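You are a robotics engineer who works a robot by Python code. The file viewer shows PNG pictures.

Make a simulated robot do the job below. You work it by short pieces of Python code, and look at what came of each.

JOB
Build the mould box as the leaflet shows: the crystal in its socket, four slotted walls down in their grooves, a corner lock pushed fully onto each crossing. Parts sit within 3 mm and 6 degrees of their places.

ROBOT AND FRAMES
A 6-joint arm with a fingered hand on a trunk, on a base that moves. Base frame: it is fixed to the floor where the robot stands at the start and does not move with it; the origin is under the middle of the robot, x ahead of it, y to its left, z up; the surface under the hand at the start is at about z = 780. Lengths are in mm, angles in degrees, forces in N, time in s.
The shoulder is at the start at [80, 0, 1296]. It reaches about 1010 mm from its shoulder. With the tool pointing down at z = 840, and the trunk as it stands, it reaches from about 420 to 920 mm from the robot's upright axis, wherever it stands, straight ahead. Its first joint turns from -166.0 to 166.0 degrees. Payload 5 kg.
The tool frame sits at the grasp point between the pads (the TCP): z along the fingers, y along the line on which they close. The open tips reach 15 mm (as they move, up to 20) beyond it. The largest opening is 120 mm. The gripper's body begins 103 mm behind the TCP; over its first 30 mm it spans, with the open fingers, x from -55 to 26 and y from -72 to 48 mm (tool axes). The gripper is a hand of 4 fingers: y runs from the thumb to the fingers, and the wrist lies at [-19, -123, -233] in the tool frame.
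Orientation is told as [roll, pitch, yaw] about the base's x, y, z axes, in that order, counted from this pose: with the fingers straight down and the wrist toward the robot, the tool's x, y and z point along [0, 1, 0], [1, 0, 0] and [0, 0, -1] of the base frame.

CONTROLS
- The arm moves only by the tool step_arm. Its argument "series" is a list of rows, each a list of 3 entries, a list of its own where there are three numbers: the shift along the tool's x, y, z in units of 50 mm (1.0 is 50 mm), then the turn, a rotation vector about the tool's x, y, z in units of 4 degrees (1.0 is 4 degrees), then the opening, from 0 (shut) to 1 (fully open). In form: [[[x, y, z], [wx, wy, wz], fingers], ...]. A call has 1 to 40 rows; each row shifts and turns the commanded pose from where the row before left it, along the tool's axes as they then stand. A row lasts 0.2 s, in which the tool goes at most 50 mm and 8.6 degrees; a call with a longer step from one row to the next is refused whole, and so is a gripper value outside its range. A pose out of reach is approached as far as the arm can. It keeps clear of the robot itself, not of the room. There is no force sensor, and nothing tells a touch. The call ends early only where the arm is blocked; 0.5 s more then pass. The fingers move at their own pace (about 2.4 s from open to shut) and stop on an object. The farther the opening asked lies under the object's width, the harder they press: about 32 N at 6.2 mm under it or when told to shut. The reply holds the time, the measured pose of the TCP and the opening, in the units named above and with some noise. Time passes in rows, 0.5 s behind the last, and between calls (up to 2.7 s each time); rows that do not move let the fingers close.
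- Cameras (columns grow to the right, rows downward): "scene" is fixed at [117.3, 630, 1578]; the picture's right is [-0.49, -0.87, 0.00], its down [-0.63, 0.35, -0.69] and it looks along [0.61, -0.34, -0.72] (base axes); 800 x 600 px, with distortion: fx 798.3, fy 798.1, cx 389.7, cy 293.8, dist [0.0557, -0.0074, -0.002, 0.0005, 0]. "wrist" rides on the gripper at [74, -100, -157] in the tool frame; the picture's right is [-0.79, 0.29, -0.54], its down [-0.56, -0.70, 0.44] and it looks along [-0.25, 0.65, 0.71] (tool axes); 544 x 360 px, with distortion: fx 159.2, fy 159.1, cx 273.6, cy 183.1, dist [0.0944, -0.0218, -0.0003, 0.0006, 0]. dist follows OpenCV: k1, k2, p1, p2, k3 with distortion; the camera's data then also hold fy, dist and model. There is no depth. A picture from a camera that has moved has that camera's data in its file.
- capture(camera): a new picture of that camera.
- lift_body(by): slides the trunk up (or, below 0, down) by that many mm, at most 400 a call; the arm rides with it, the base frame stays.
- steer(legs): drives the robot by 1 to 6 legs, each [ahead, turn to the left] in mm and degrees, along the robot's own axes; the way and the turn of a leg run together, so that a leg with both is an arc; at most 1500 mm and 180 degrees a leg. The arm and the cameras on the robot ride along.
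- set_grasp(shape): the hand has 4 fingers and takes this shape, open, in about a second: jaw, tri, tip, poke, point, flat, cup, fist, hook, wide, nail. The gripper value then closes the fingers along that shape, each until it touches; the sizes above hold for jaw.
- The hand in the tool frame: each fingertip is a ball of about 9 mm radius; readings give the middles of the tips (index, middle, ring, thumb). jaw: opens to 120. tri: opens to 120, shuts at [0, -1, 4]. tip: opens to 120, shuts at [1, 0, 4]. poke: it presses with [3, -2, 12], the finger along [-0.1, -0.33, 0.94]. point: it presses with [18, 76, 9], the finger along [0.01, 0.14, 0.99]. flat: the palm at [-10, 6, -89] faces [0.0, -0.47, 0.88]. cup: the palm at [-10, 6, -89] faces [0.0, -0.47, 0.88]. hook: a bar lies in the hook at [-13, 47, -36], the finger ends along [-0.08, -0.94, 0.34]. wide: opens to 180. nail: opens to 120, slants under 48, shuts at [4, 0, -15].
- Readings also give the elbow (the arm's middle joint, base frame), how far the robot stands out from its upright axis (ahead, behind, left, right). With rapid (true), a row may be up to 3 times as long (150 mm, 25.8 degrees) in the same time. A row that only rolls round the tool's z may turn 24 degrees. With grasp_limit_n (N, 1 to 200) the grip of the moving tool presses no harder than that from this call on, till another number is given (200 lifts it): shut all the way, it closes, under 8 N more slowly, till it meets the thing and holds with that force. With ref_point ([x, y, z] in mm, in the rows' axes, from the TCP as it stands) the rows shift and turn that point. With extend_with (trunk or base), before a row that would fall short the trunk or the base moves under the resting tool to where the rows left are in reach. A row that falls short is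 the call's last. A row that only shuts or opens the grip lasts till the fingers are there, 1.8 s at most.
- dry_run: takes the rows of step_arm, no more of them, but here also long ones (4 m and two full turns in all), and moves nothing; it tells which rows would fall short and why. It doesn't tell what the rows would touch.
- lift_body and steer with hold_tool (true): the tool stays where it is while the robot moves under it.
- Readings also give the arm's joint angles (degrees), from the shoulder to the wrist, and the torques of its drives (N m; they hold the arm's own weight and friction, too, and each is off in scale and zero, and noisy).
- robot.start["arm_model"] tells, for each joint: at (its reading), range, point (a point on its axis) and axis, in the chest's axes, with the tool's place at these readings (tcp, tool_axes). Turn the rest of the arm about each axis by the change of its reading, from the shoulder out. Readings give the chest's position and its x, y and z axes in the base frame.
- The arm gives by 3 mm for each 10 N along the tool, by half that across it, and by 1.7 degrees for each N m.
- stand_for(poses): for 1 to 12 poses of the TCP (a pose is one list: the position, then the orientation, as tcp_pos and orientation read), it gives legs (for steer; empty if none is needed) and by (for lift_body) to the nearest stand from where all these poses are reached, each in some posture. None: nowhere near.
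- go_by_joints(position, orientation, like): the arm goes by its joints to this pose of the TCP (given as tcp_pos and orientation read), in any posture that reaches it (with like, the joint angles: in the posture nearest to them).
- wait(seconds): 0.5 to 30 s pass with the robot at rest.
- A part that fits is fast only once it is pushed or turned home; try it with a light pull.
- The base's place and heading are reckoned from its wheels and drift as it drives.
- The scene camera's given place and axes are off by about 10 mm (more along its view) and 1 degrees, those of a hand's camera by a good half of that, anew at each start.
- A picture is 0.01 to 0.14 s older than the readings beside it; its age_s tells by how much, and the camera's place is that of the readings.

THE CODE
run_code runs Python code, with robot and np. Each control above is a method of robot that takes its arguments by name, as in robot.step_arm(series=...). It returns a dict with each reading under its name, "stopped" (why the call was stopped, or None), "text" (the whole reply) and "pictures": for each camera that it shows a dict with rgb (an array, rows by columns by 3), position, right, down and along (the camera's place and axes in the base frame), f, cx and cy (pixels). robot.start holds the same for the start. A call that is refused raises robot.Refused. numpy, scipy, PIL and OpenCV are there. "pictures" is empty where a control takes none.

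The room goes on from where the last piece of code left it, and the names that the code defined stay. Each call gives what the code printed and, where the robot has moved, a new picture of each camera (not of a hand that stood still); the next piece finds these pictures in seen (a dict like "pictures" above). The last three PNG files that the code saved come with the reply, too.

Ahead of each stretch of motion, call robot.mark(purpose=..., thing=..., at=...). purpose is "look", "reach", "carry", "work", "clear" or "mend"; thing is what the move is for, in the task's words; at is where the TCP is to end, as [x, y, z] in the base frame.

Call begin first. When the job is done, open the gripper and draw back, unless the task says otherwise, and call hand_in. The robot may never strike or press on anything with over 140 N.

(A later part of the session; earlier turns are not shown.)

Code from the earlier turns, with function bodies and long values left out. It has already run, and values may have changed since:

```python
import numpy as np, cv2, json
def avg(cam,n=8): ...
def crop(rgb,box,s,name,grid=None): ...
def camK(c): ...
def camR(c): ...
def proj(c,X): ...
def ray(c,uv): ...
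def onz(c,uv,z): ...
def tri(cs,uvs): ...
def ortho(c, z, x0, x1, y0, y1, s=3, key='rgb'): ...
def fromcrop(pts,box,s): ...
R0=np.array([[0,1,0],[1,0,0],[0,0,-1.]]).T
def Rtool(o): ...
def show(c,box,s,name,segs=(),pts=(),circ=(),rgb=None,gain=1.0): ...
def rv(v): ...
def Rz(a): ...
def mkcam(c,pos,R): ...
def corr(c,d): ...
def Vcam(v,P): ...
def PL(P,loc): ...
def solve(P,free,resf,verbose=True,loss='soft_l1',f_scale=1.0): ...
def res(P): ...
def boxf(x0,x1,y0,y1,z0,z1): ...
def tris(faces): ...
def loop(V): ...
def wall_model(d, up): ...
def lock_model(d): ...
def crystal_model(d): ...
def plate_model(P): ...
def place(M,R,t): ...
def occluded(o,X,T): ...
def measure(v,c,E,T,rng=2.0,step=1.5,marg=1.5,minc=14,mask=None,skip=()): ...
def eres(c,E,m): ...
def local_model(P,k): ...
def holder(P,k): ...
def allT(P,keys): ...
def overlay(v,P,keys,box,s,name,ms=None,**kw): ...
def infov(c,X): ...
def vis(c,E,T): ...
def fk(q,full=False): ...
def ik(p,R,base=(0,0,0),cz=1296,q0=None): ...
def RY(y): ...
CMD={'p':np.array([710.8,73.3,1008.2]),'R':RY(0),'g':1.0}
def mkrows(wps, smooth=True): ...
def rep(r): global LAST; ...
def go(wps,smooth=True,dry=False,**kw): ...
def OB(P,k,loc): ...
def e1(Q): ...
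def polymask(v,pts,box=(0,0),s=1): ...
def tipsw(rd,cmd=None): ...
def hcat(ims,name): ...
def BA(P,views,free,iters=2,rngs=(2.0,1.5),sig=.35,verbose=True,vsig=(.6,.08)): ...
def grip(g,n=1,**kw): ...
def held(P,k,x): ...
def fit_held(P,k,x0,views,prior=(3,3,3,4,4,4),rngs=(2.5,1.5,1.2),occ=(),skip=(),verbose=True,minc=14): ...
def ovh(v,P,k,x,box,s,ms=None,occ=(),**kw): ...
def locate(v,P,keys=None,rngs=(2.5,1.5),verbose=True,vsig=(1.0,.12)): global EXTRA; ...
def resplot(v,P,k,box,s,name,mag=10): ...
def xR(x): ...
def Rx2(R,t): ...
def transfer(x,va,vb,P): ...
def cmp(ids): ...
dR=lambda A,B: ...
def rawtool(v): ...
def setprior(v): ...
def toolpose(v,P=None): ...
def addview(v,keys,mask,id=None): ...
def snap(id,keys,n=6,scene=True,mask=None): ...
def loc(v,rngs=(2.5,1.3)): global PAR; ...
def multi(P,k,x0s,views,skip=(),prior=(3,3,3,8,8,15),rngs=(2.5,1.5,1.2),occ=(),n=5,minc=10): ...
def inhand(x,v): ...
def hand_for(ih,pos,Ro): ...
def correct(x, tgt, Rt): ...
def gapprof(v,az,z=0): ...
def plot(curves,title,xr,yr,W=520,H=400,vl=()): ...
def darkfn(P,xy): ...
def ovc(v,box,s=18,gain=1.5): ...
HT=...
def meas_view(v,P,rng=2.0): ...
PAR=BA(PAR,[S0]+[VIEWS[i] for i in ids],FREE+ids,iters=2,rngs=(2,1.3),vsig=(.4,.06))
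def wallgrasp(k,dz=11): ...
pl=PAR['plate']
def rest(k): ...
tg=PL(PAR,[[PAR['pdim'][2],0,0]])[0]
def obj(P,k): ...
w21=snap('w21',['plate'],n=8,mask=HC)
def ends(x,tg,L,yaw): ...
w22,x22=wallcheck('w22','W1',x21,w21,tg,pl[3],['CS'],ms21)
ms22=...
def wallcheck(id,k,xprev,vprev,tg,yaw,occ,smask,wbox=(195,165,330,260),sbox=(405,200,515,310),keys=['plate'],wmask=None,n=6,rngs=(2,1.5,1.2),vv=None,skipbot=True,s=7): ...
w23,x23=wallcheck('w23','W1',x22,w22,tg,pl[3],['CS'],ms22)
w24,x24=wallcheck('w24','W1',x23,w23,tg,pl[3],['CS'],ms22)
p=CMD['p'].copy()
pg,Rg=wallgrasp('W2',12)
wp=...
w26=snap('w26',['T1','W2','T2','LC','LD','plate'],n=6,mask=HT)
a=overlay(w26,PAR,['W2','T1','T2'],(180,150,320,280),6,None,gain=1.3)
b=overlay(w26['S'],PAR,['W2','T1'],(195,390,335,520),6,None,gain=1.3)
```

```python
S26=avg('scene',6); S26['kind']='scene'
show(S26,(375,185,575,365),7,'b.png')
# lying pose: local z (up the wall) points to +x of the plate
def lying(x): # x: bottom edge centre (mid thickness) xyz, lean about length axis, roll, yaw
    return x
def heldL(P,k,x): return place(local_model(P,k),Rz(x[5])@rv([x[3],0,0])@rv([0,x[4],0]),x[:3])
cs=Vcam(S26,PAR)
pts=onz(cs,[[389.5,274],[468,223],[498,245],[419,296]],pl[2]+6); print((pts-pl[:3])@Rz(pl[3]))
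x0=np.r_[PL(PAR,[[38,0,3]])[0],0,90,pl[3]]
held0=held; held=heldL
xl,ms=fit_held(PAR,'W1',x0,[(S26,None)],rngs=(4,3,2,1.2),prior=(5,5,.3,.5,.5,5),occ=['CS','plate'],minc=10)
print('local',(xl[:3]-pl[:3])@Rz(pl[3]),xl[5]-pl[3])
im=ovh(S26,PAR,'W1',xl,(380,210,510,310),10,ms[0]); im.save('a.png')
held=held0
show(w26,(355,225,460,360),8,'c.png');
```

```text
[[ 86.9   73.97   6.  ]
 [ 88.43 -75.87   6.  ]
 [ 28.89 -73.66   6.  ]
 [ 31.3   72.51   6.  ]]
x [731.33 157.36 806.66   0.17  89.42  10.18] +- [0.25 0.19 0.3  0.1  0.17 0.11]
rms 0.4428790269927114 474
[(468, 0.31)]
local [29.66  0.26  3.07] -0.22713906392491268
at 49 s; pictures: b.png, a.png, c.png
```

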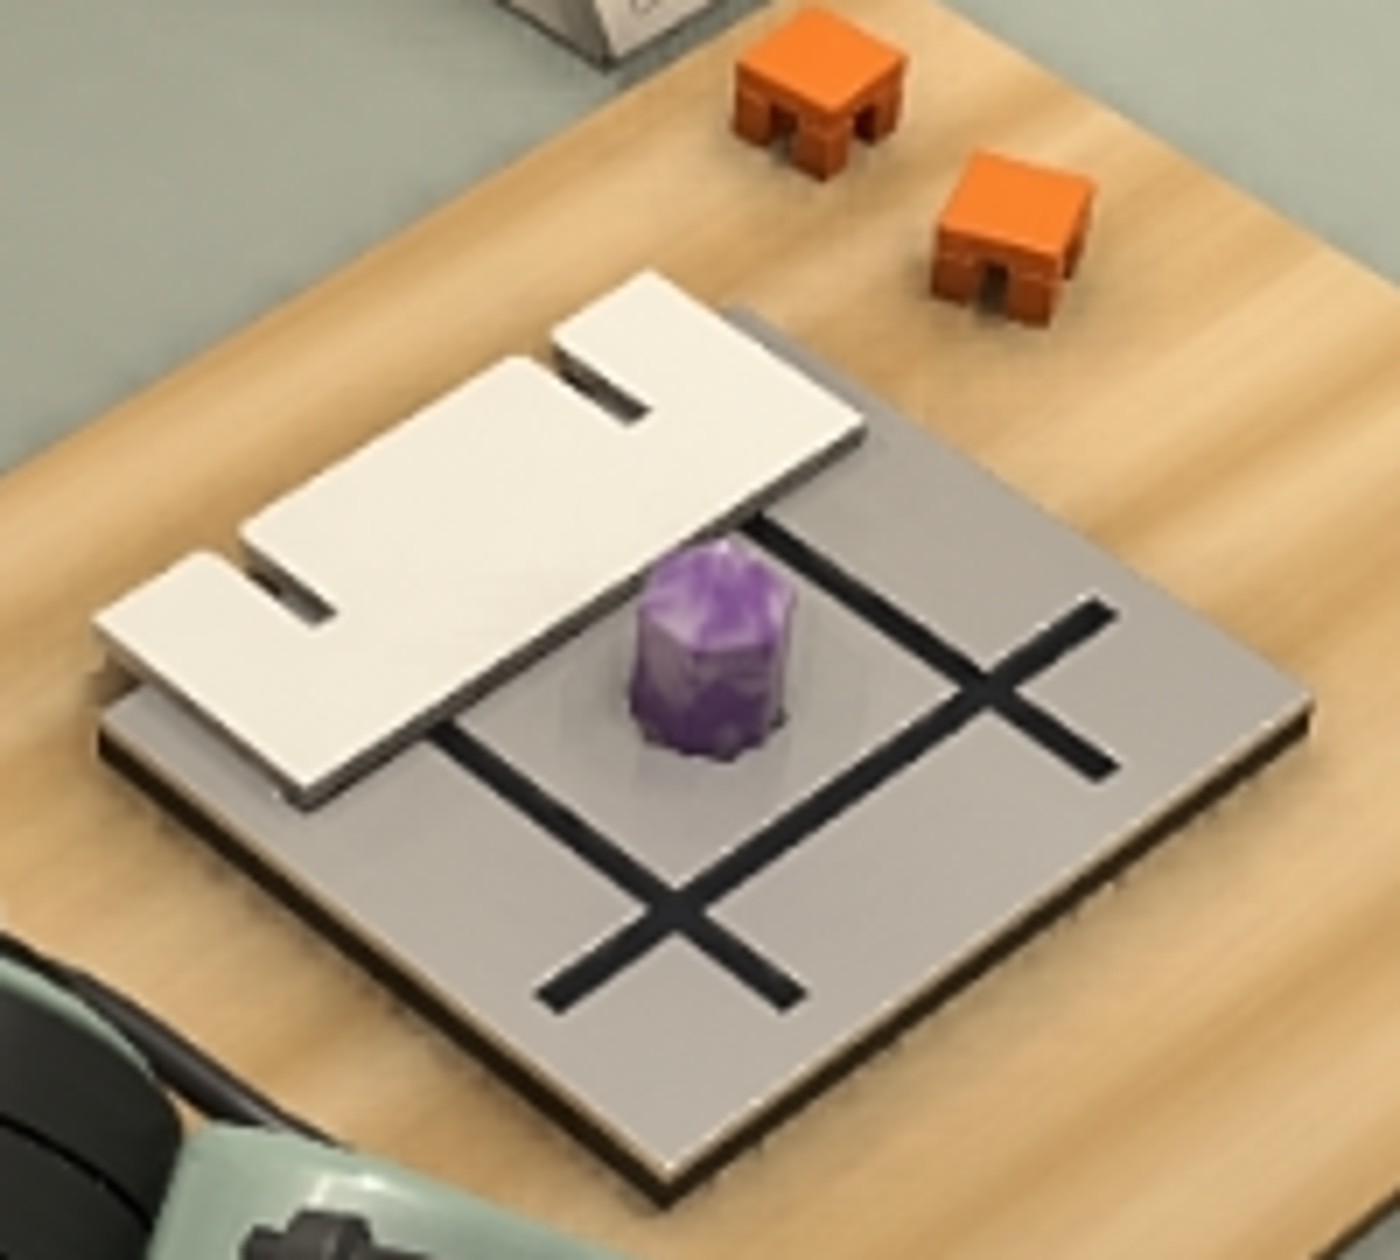

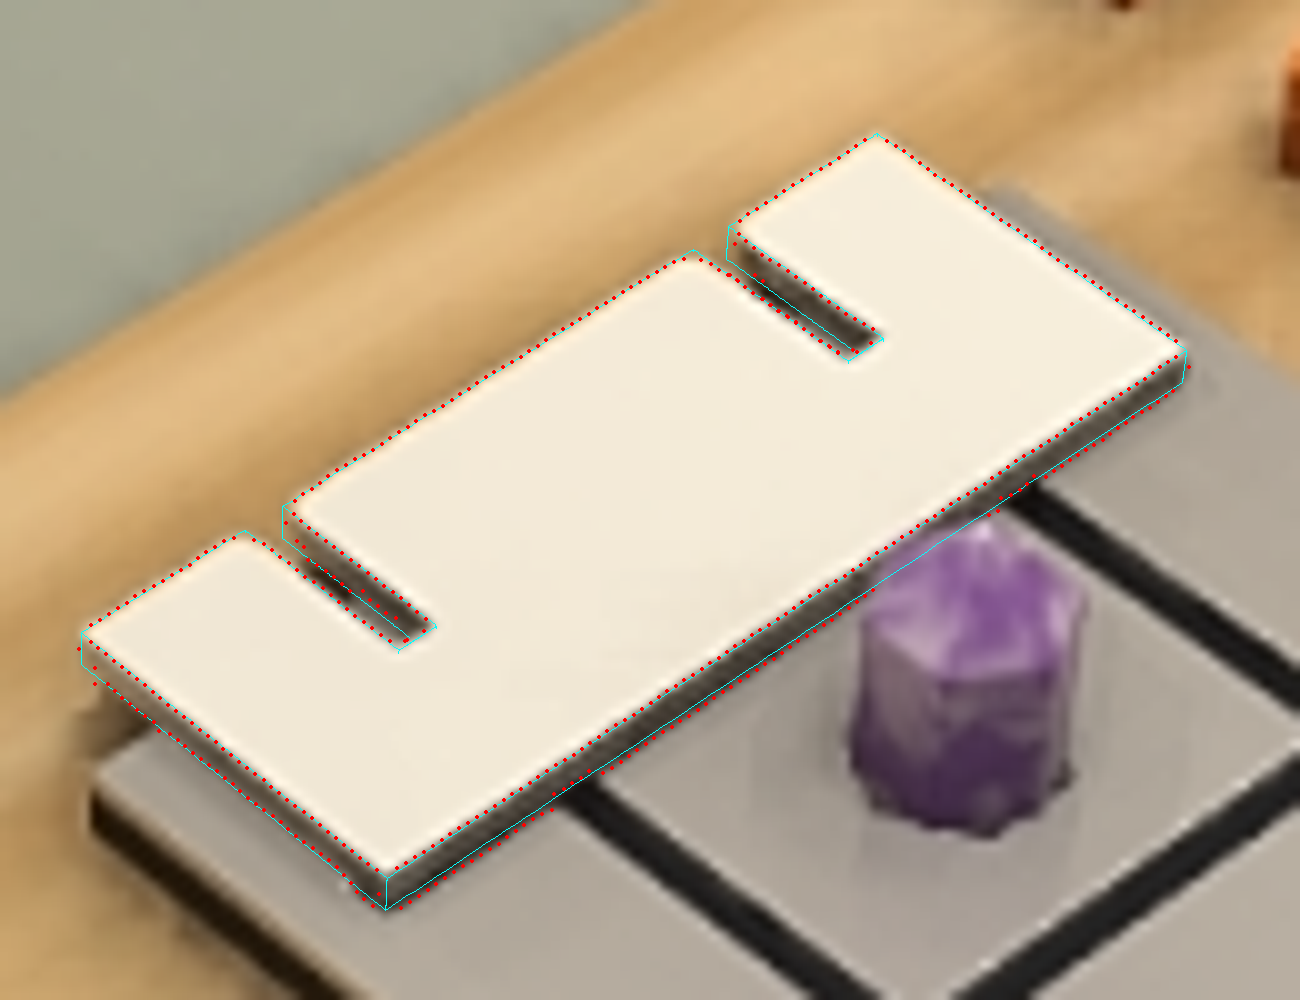

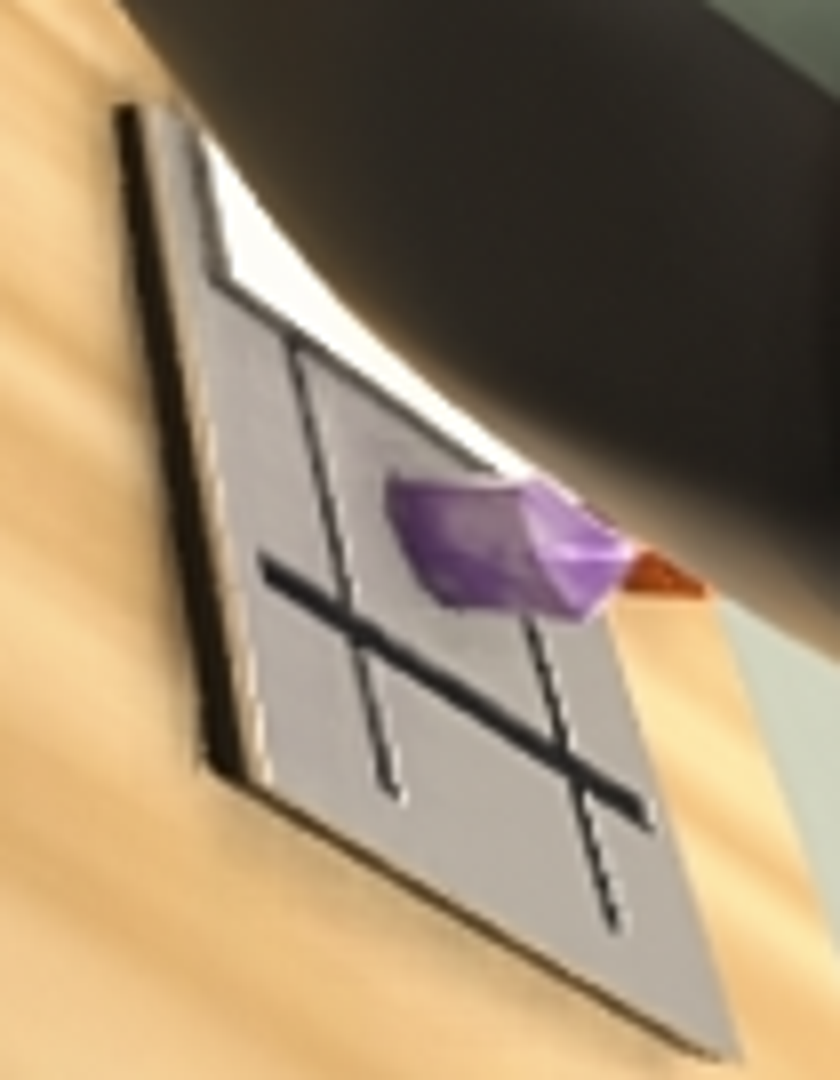

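```python
YW=pl[3]
def Rp(g,yaw=None): return Rz(YW if yaw is None else yaw)@rv([0,g,0])@R0
def tcp_for(floc,g,f):  # floc: ball centre in plate frame
    R=Rp(g); return PL(PAR,[floc])[0]-R@np.array(f),R
f=[0,30,5]
zb=PAR['bz'][0]-pl[2]
p,R=tcp_for([103,0.3,zb+12.5],22,f); print(p)
robot.mark(purpose='mend',thing='white wall',at=p.round(1).tolist())
p0=CMD['p'].copy()
wp=[(p0+[0,0,14],None,0.2,1),(p0+[3,-8,42],None,0.25,1.3),(p0+[40,-90,50],Rp(5),0.35,2.3),(p+[-6,22,62],Rp(20),0.35,6),(p+[1,1,25],R,None,1.7),(p,None,None,2)]
go(wp,dry=True); r=go(wp)
held1=held
def held(P,k,x):
    if abs(x[4])>20: return heldL(P,k,x)
    return held0(P,k,x)
PAR['@W1']=xl
w27=snap('w27',['plate'],n=6,mask=HT); w27['occ']=['plate','@W1','CS']; loc(w27)
def tipsv(v):
    p,R=toolpose(v); return p+np.array(v['rd']['fingertips'])@R.T
T=tipsv(w27); print((T-pl[:3])@Rz(YW))
a=overlay(w27,PAR,['plate','@W1','CS'],(190,150,340,290),6,None,gain=1.2,circ=[(t,9) for t in T[[0,1,3]]])
b=overlay(w27['S'],PAR,['plate','@W1','CS'],(375,170,515,310),6,None,gain=1.2,circ=[(t,9) for t in T[[0,1,3]]]); hcat([a,b],'a.png')
```

```text
[777.94 165.95 818.56]
16 every row is in reach
fingertips at the last pose, as now bent (base frame): [[790.0, 179.0, 807.0], [795.0, 157.0, 808.0], [801.0, 137.0, 883.0], [761.0, 163.0, 822.0]]
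t 52.5 stopped None tcp [778.3, 165.1, 818.0] [-0.2, 22.2, 10.6] err [ 0.36 -0.85 -0.56] [-0.22  0.16  0.27] width 41.5
   tips [[10.8, 29.7, 5.0], [-12.4, 29.2, 5.0], [-33.1, -7.9, -65.4], [-0.5, -30.9, 4.5]] q [-11.9, 53.0, 0.0, 43.3, -0.5, -81.3, 1.2] tau [-0.38, 31.06, 2.04, 7.86, -0.09, 0.67, 0.0] chest [0.3, -0.1, 1296.1]
w27 [-0.56 -0.17 -0.43 -0.06 -0.13  0.04] +- [0.21 0.19 0.15 0.05 0.05 0.04]
rms 0.36584627761548366 717
w27 {'plate': (711, 0.23)}
tool-cmd [0.05 0.25 0.19] [-0.15  0.13  0.26]
[[102.72  11.42  -0.7 ]
 [102.37 -11.78  -0.46]
 [ 94.64 -32.34  78.78]
 [ 46.84  -0.08  22.64]]
at 52 s; pictures: scene, wrist, a.png
```

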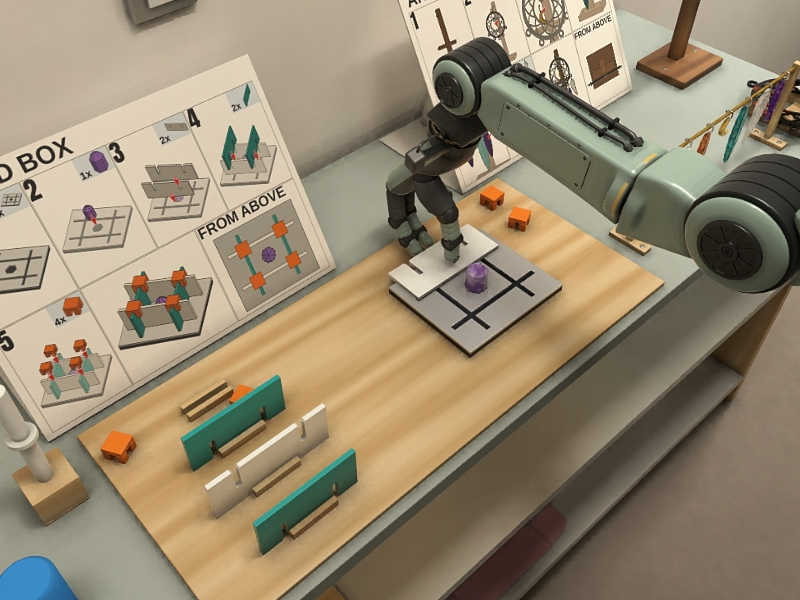

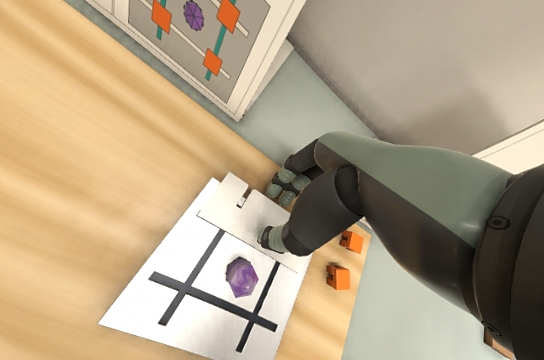

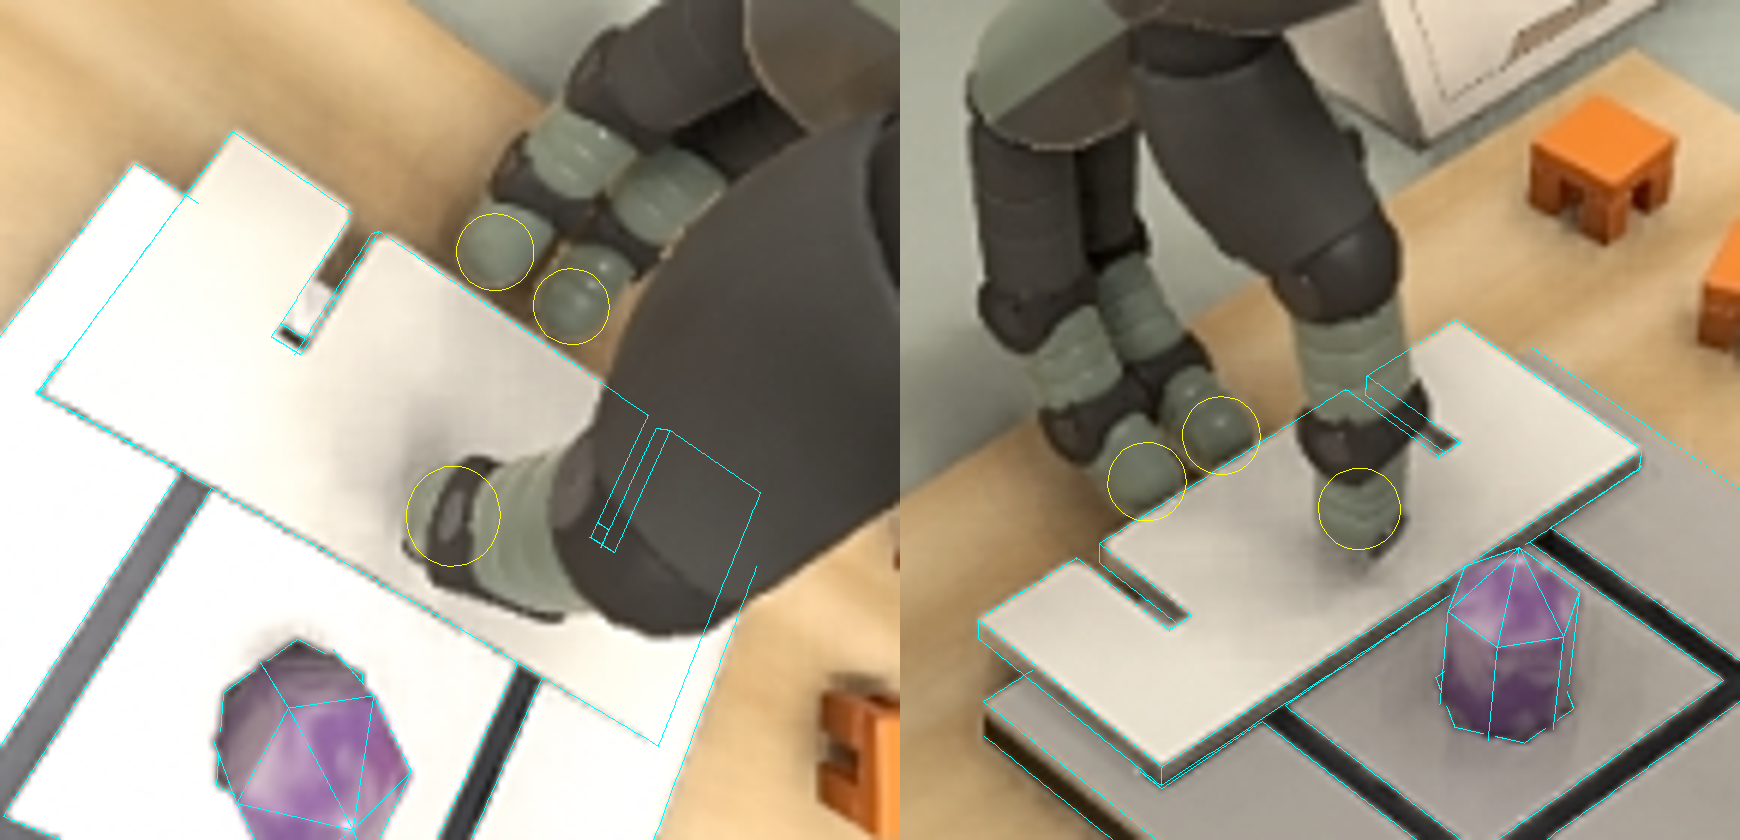

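```python
def Cpos(th):
    t=np.radians(th)
    if th<=30: d=59.6-6.85*np.cos(t); return np.array([36.5+d*np.cos(t),d*np.sin(t)])
    xc=29.5+(3*np.tan(t) if th<60 else 6*np.sin(t)); return np.array([xc+59.6*np.cos(t),-3+59.6*np.sin(t)])
def ball(th):
    o=[np.interp(th,[0,20,45,60,80,90],a) for a in([6.8,6.2,5.7,5.7,7.0,8.3],[-4.2,-4.8,-6,-6.75,-8.3,-8])]
    b=Cpos(th)+o; return [b[0],0.3,b[1]]
f=[0,29.6,5]
wp=[(*tcp_for([99,0.3,-4.2],22,f),None,1),(*tcp_for([97,0.3,-4.3],22,f),None,1)]+[(*tcp_for(ball(t),22,f),None,1) for t in(2,6,11,16,22)]
r=go(wp)
def lean_check(id,th0,wm=None):
    v=snap(id,['plate'],n=6,mask=HT if wm is None else wm); t=np.radians(th0); C=Cpos(th0)
    b=C-59.6*np.array([np.cos(t),np.sin(t)])+3*np.array([-np.sin(t),np.cos(t)])
    x0=np.r_[PL(PAR,[[b[0],.26,b[1]]])[0],0,90-th0,YW]; PAR['@W1']=x0; v['occ']=['plate','@W1','CS']; loc(v)
    T=tipsv(v); print('tips',((T-pl[:3])@Rz(YW))[[0,1,3]].ravel())
    a=overlay(v,PAR,['@W1'],(190,150,340,290),6,None,gain=1.2); b=overlay(v['S'],PAR,['@W1'],(375,170,515,310),6,None,gain=1.2); hcat([a,b],'a.png')
    return v,x0
w28,x0=lean_check('w28',22)
```

```text
t 54.5 stopped None tcp [767.0, 164.0, 833.8] [-0.2, 22.1, 10.6] err [-0.52 -0.04 -0.57] [-0.2   0.06  0.27] width 41.7
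   tips [[10.8, 29.7, 5.0], [-12.4, 29.2, 5.0], [-33.1, -7.9, -65.4], [-0.5, -30.9, 4.5]] q [-11.9, 50.4, 0.0, 51.1, -0.5, -86.5, 1.2] tau [0.0, 31.43, 2.16, 7.32, -0.07, 0.63, -0.02] chest [0.3, -0.1, 1296.1]
w28 [-0.39 -0.35 -0.47 -0.13 -0.04  0.09] +- [0.23 0.2  0.17 0.05 0.05 0.04]
rms 0.33117876091309356 642
w28 {'plate': (636, 0.2)}
tool-cmd [-0.24 -0.06  0.58] [-0.18  0.04  0.22]
tips [ 91.82  11.14  15.53  91.44 -12.07  15.79  35.89  -0.31  38.8 ]
at 54 s; pictures: scene, wrist, a.png
```

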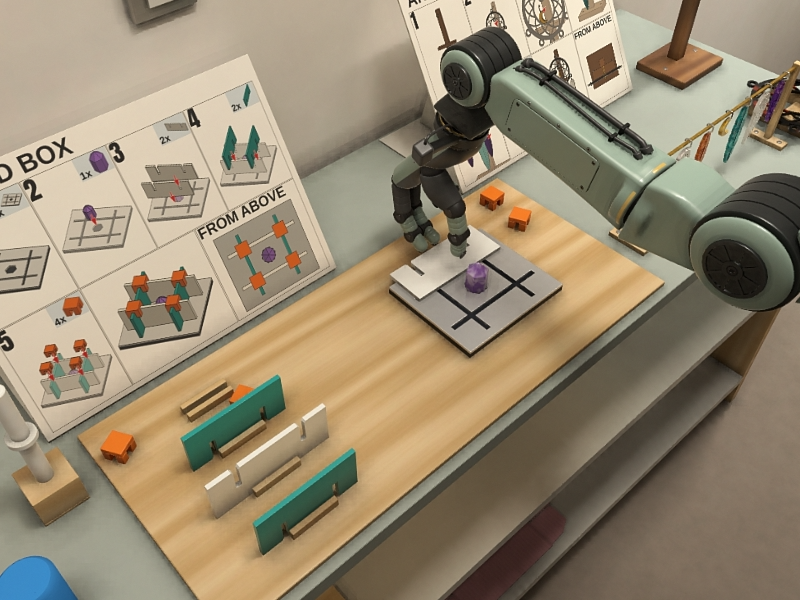

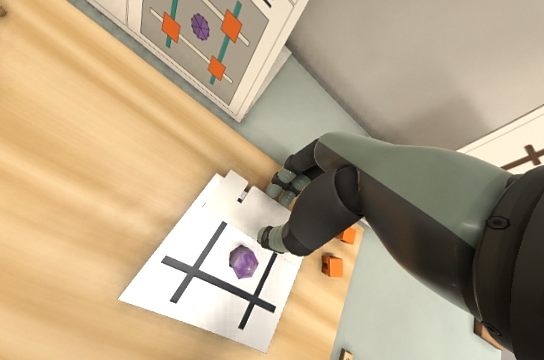

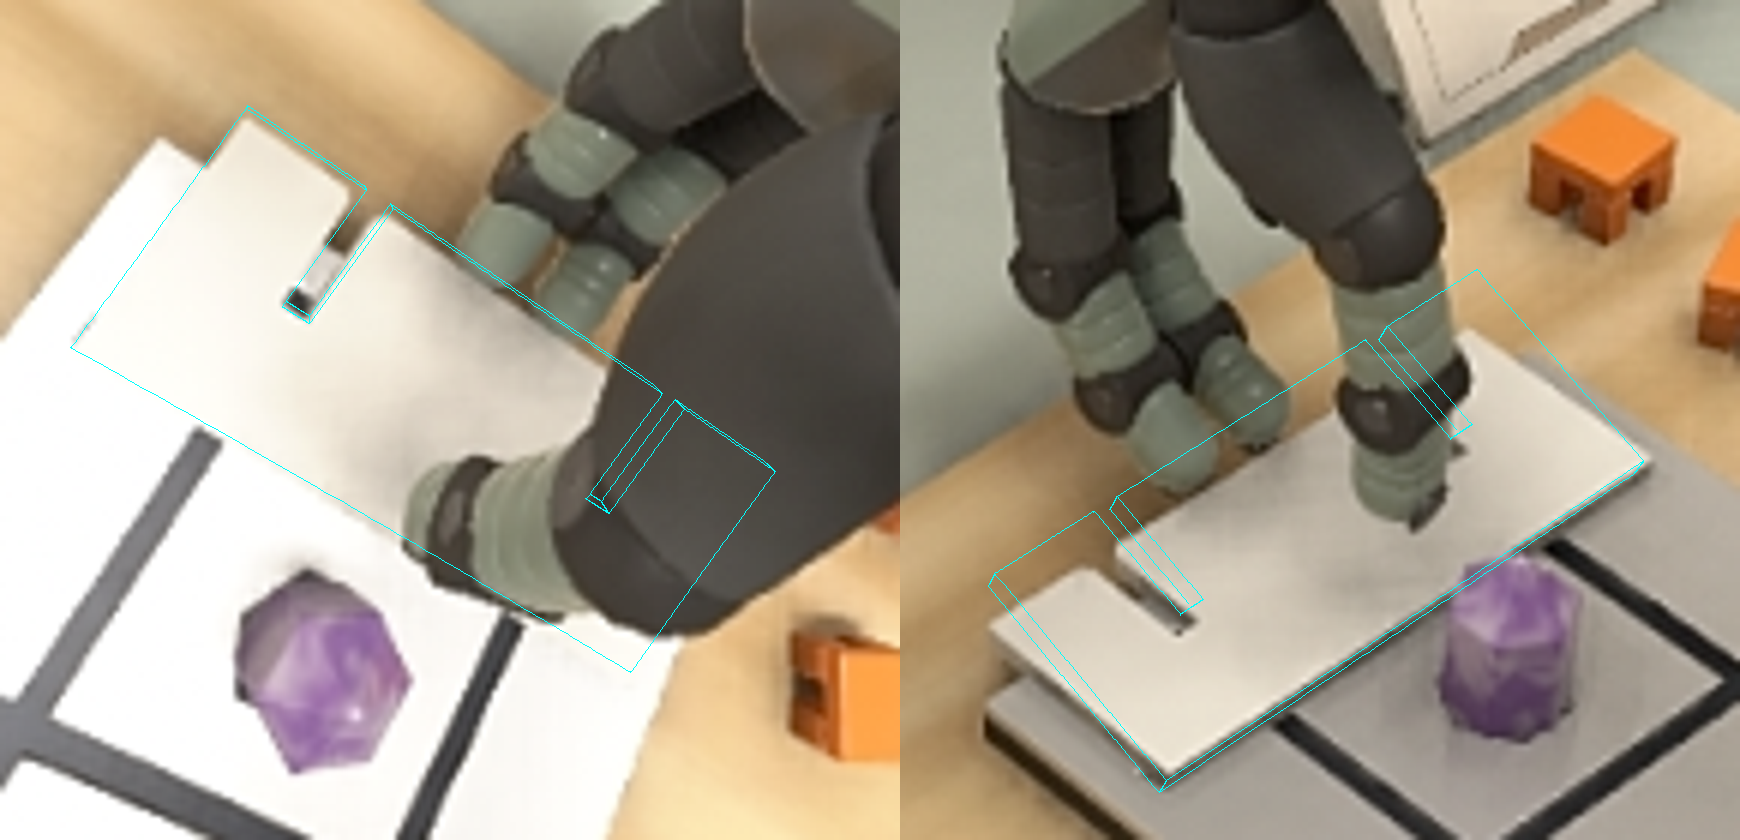

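```python
ms28=polymask(w28['S'],[[60,0],[560,0],[560,250],[590,380],[560,520],[510,550],[440,510],[425,400],[400,430],[370,465],[300,490],[260,505],[200,450],[100,330]],(375,170),6)
x0=xl.copy(); x0[:3]-=Rz(YW)@[3.7,0,0]
xl2,ms=fit_held(PAR,'W1',x0,[(w28['S'],ms28),(w28,HT)],rngs=(3,2,1.2),prior=(5,5,.3,.5,.5,5),occ=['CS','plate'],minc=10)
print('local',(xl2[:3]-pl[:3])@Rz(YW),xl2[5]-YW); PAR['@W1']=xl2
def Rl(al,yaw=None): return Rz(YW)@rv([0,al,0])@Rz(90)@R0
q=np.array(LAST['joint angles'])
for al,locp in [(0,[87,0,3]),(-10,[87,0,3]),(-15,[87,0,3]),(-20,[87,0,3]),(-15,[87,0,60]),(-30,[80,0,20]),(-45,[75,0,35]),(-60,[68,0,42]),(-70,[65,0,45]),(-70,[33,0,50]),(-55,[33,0,50]),(-55,[10,0,90])]:
    qq,e=ik(PL(PAR,[locp])[0],Rl(al),(0,0,0),1296,q); pts=fk(qq,True)[2]; print(al,locp,qq.round(0),round(e,1),'elbow',(pts[3]+[0,0,1296]).round(0),'wrist',(pts[5]+[0,0,1296]).round(0)); q=qq
```

```text
x [728.48 156.89 806.62   0.05  89.62   9.53] +- [0.09 0.09 0.14 0.1  0.19 0.1 ]
rms 0.3605370328215979 581
[(357, 0.19), (218, 0.32)]
local [26.77  0.32  3.03] -0.8702815629624521
0 [87, 0, 3] [  -4.   65.    0.   12.   37.  -80. -103.] 32.2 elbow [ 465.   27. 1162.] wrist [ 788.   49. 1050.]
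-10 [87, 0, 3] [  -3.   65.    0.   12.   39.  -75. -110.] 3.4 elbow [ 464.   23. 1157.] wrist [ 785.   43. 1040.]
-15 [87, 0, 3] [  -3.   54.    0.   34.   39.  -81. -106.] 0.0 elbow [ 432.   20. 1088.] wrist [ 769.   39. 1037.]
-20 [87, 0, 3] [  -3.   48.    0.   45.   40.  -81. -106.] 0.0 elbow [ 409.   17. 1054.] wrist [ 750.   35. 1032.]
-15 [87, 0, 60] [  -3.   53.    0.   45.   39.  -89. -100.] 0.0 elbow [ 428.   20. 1082.] wrist [ 769.   39. 1094.]
-30 [80, 0, 20] [  -3.   39.    0.   63.   41.  -81. -107.] 0.0 elbow [ 365.   12. 1003.] wrist [ 705.   27. 1035.]
-45 [75, 0, 35] [  -2.   29.    0.   77.   45.  -73. -115.] 0.0 elbow [313.   7. 960.] wrist [ 650.   17. 1017.]
-60 [68, 0, 42] [  -1.   21.    0.   83.   53.  -62. -128.] 0.0 elbow [264.   3. 931.] wrist [602.   8. 979.]
-70 [65, 0, 45] [  -0.   17.    0.   84.   62.  -55. -141.] 0.0 elbow [239.   1. 919.] wrist [579.   4. 947.]
-70 [33, 0, 50] [   0.   13.    0.   91.   60.  -57. -139.] 0.0 elbow [209.  -0. 908.] wrist [548.  -2. 952.]
-55 [33, 0, 50] [  -1.   19.    0.   91.   49.  -69. -120.] 0.0 elbow [248.   1. 923.] wrist [ 580.    4. 1003.]
-55 [10, 0, 90] [  -0.   17.    0.  100.   47.  -75. -114.] 0.0 elbow [239.   0. 919.] wrist [ 557.    0. 1043.]
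at 54 s; pictures: none, as the robot has not moved
```

```python
f=[0,13.6,5]
pA,RA=tcp_for([64,10,19],8,f); pB,_=tcp_for([64,10,13.3],8,f); pC,_=tcp_for([73,10,13.3],8,f)
robot.mark(purpose='mend',thing='white wall',at=pC.round(1).tolist())
r=go([(pA,RA,0.08,4.5),(pB,None,None,1.5)])
w29=snap('w29',['plate'],n=4,mask=HT); w29['occ']=['plate','@W1','CS']; loc(w29)
T=tipsv(w29); print('tips',((T-pl[:3])@Rz(YW))[[0,1,3]].ravel())
a=overlay(w29,PAR,['@W1'],(190,150,340,290),6,None,gain=1.2,circ=[(t,9) for t in T[[0,1,3]]]); b=overlay(w29['S'],PAR,['@W1'],(375,170,515,310),6,None,gain=1.2,circ=[(t,9) for t in T[[0,1,3]]]); hcat([a,b],'a.png')
```

```text
t 56.4 stopped None tcp [750.6, 170.1, 823.9] [-0.2, 8.2, 10.6] err [-0.19 -0.73  0.17] [-0.23  0.16  0.23] width 12.7
   tips [[10.1, 9.3, 2.8], [-11.4, 9.9, 2.3], [-33.1, -7.5, -68.6], [1.3, -3.9, -1.1]] q [-13.0, 36.0, 0.0, 74.5, -1.2, -81.7, 2.3] tau [0.72, 26.42, 2.37, 7.25, -0.11, 1.14, -0.08] chest [0.4, -0.1, 1296.1]
w29 [-0.12 -0.54 -0.6  -0.02 -0.09  0.01] +- [0.21 0.18 0.14 0.05 0.05 0.04]
rms 0.3917002793290048 673
w29 {'plate': (667, 0.26)}
tool-cmd [-0.24  0.57  1.04] [-0.02  0.09  0.21]
tips [59.87 20.73 17.1  60.61 -0.77 17.51 47.38 11.89 22.82]
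at 56 s; pictures: scene, wrist, a.png
```

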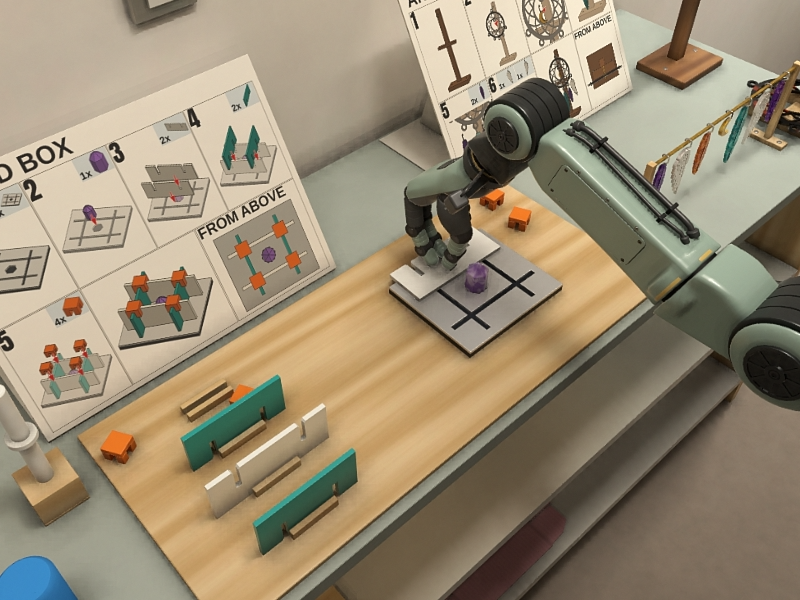

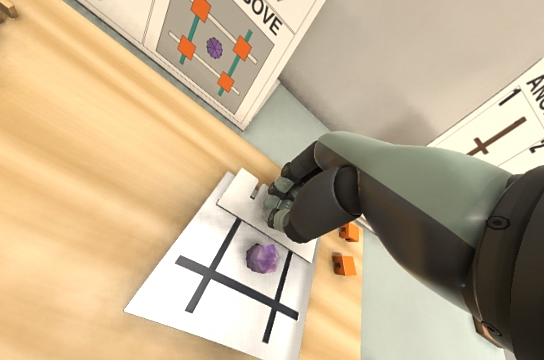

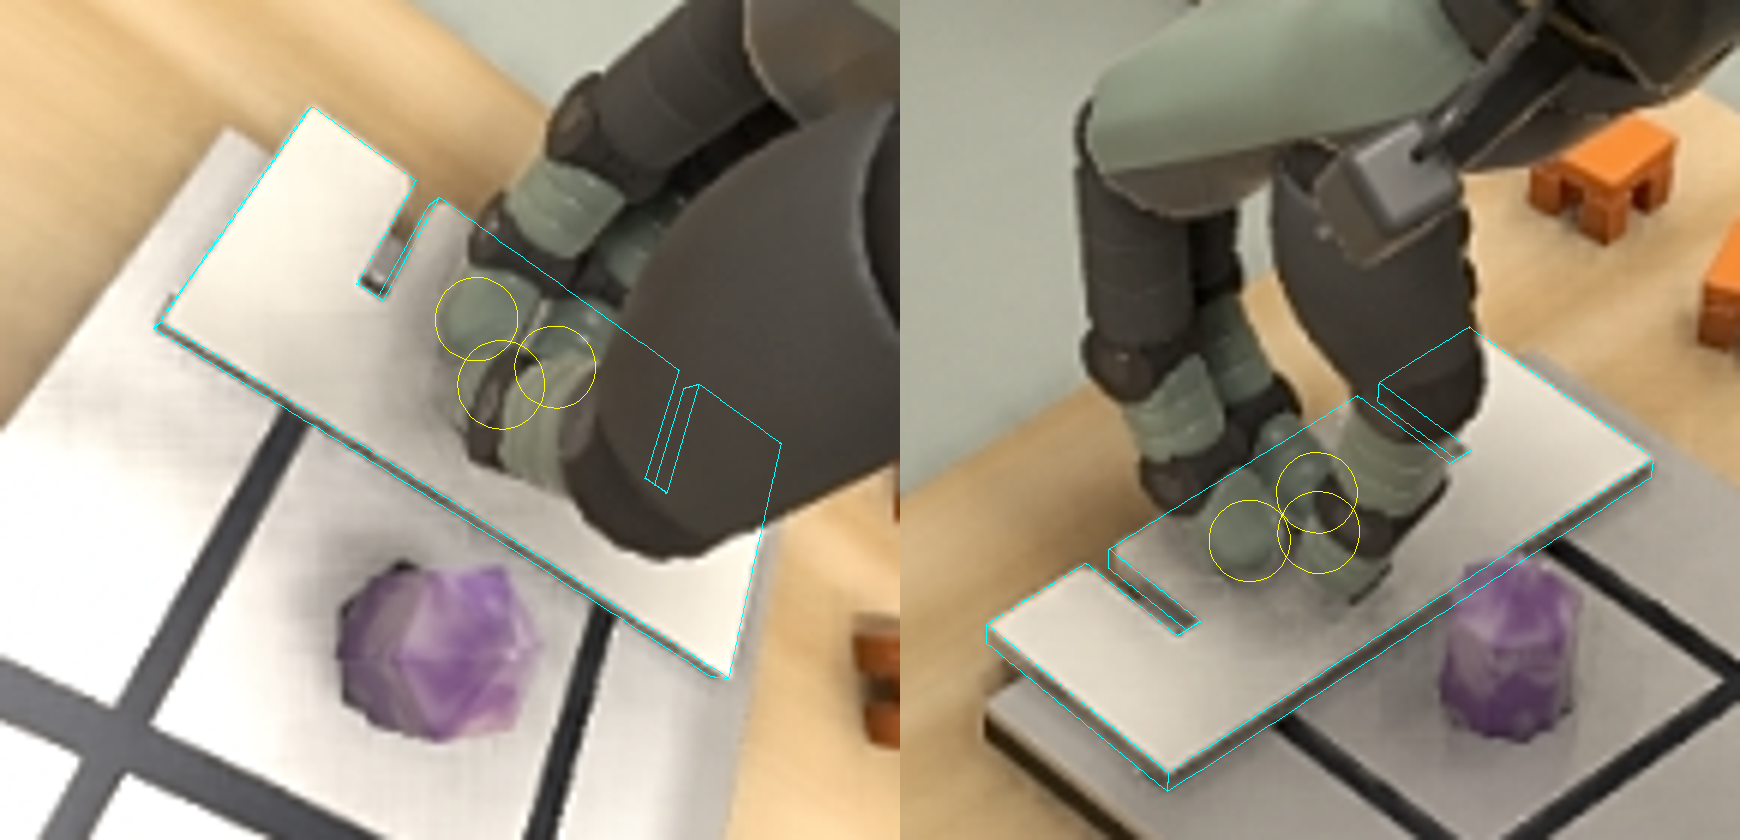

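```python
hcat([show(w29,(250,170,320,250),11,None,gain=1.4),show(w29['S'],(400,205,480,285),11,None,gain=1.4)],'a.png')
print(r['text'])
```

```text
t: 56.4
tcp_pos: [750.6, 170.1, 823.9]
orientation: [-0.2, 8.2, 10.6]
gripper_width: 12.7
shape: tri
fingertips: [[10.1, 9.3, 2.8], [-11.4, 9.9, 2.3], [-33.1, -7.5, -68.6], [1.3, -3.9, -1.1]]
joint angles: [-13.0, 36.0, 0.0, 74.5, -1.2, -81.7, 2.3]
joint torques: [0.72, 26.42, 2.37, 7.25, -0.11, 1.14, -0.08]
elbow: [346.1, 61.8, 987.7]
joints allow a turn about the tool's z of: [80.0, -70.0]
trunk travel left (down, up): [-575.0, 265.0]
robot x, y, heading: [-1.9, -0.2, 0.2]
stands out: [821.0, 296.0, 338.0, 338.0]
chest position: [0.4, -0.1, 1296.1]
chest axes: [[1.0, 0.0, -0.0001], [0.0, 1.0, -0.0001], [0.0001, 0.0001, 1.0]]
at 56 s; pictures: a.png
```

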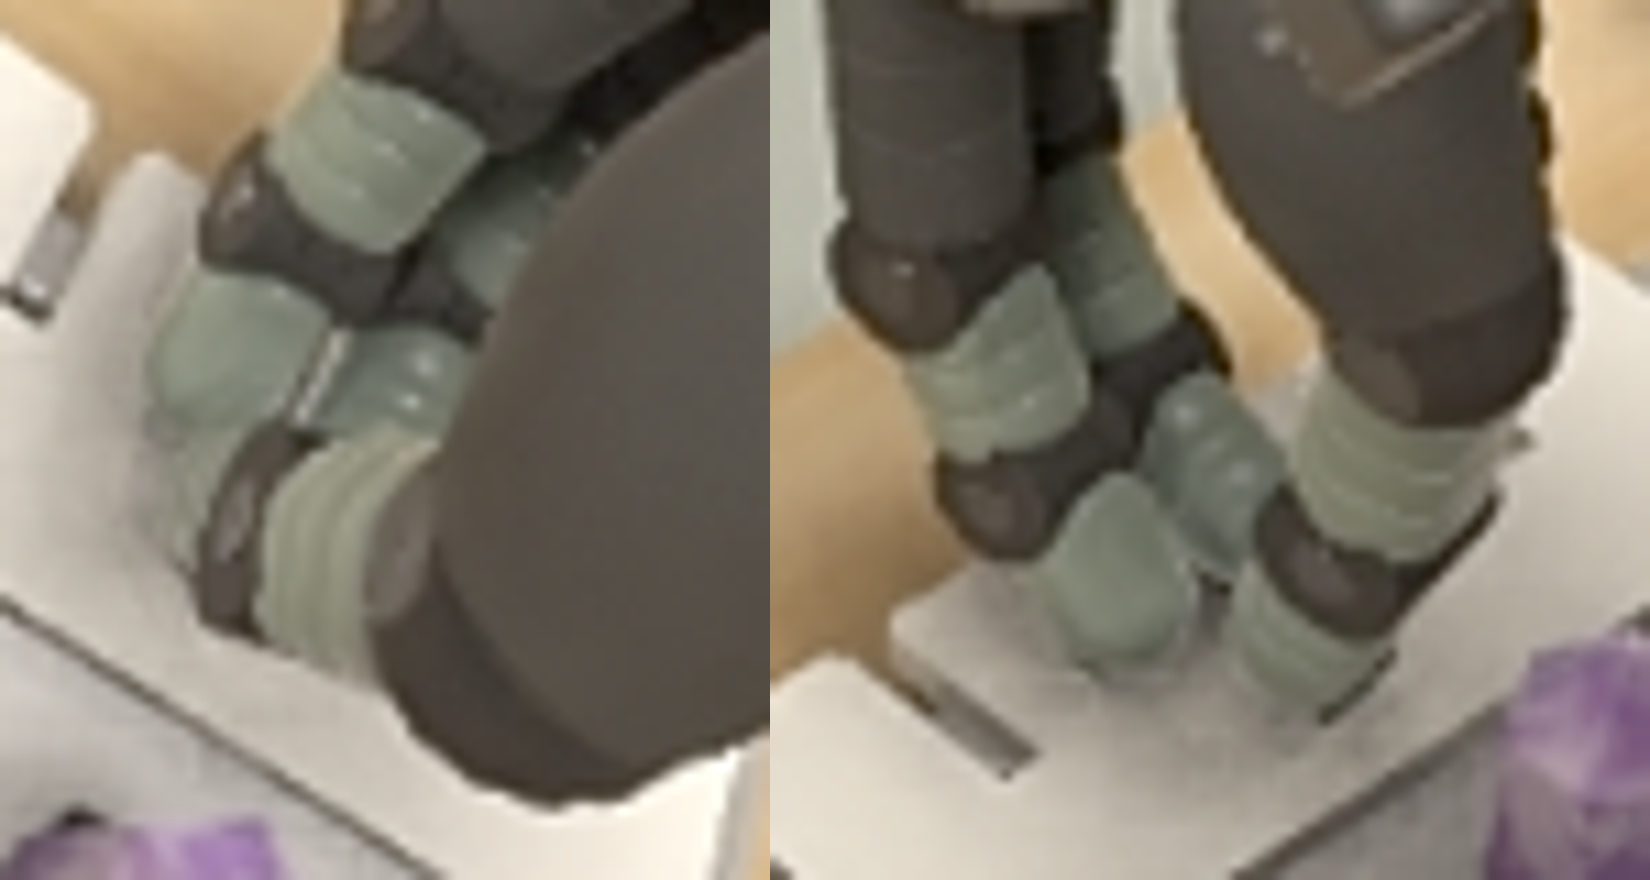

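```python
cw=Vcam(w29,PAR); cs=Vcam(w29['S'],PAR)
for nm,a,b in(('index',[222,368],[345,597]),('thumb',[255,505],[525,640])):
    X,e=tri([cw,cs],[fromcrop([a],(250,170),11)[0],fromcrop([b],(400,205),11)[0]]); print(nm,(X-pl[:3])@Rz(YW),np.round(e,2))
for v in (w21,w22,w26): 
    print(v['rd']['gripper_width'],v['rd']['fingertips'])
hcat([show(v,(255,175,310,250),8,None,gain=1.5) for v in (w26,w22,w29)],'a.png')
```

```text
index [62.84 19.43 14.89] [1.56 1.56]
thumb [50.78  4.22  7.69] [1.42 1.42]
0.1 [[10.8, 8.7, 4.5], [-11.8, 8.9, 4.7], [-33.3, -5.0, -77.1], [0.0, -9.6, 4.3]]
0.1 [[11.8, 8.2, 5.2], [-11.8, 8.9, 4.7], [-33.3, -5.0, -77.1], [0.0, -9.6, 4.3]]
17.6 [[10.8, 16.2, 5.3], [-11.4, 18.1, 4.8], [-32.8, -7.9, -66.2], [0.7, -18.1, 3.5]]
at 56 s; pictures: a.png
```

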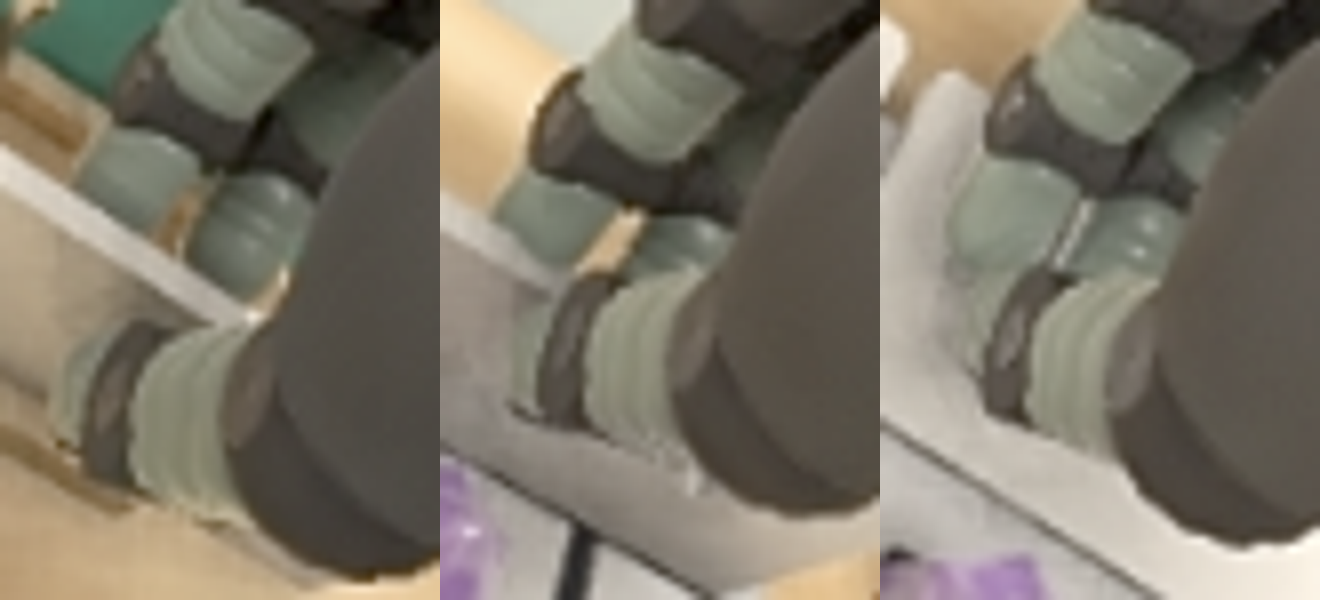

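```python
p=CMD['p'].copy(); ux=Rz(YW)@[1,0,0]
r=go([(p+[0,0,-3.3],None,None,1.5),(p+[0,0,-3.3]+9*ux,None,None,3)])
w30=snap('w30',['plate'],n=4,mask=HT); w30['occ']=['plate','@W1','CS']; loc(w30)
ms30=polymask(w30['S'],[[150,0],[600,0],[600,400],[560,500],[480,620],[400,610],[300,590],[220,500],[150,300]],(375,170),6)
x0=xl2.copy(); x0[:3]+=7*ux
xl3,ms=fit_held(PAR,'W1',x0,[(w30['S'],ms30),(w30,HT)],rngs=(4,3,2,1.2),prior=(5,5,.3,.5,.5,5),occ=['CS','plate'],minc=10)
print('local',(xl3[:3]-pl[:3])@Rz(YW),xl3[5]-YW); PAR['@W1']=xl3
a=overlay(w30,PAR,['@W1'],(190,150,340,290),6,None,gain=1.2); b=overlay(w30['S'],PAR,['@W1'],(375,170,515,310),6,None,gain=1.2); hcat([a,b],'a.png')
```

```text
t 58.1 stopped None tcp [760.5, 173.5, 827.6] [-0.1, 7.8, 10.6] err [0.86 1.04 7.17] [-0.06 -0.21  0.21] width 9.1
   tips [[11.3, 14.7, 4.5], [-11.5, 14.8, 5.5], [-32.8, -8.0, -65.9], [-0.3, -14.7, 4.4]] q [-13.0, 37.5, 0.0, 71.9, -1.2, -80.2, 2.3] tau [0.38, 21.21, 2.53, 4.12, -0.18, 0.45, 0.0] chest [-0.8, -1.2, 1296.6]
w30 [-0.36 -0.26 -0.52 -0.01 -0.06  0.01] +- [0.21 0.18 0.14 0.05 0.05 0.04]
rms 0.4114214570222455 686
w30 {'plate': (680, 0.29)}
tool-cmd [0.94 0.85 6.56] [ 0.15 -0.2   0.21]
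x [732.09 156.79 808.43   0.21  92.19  10.41] +- [0.1  0.08 0.17 0.13 0.24 0.08]
rms 0.7400869795697658 628
[(343, 0.52), (279, 0.56)]
local [30.31 -0.43  4.84] 0.009554735099573719
at 58 s; pictures: scene, wrist, a.png
```

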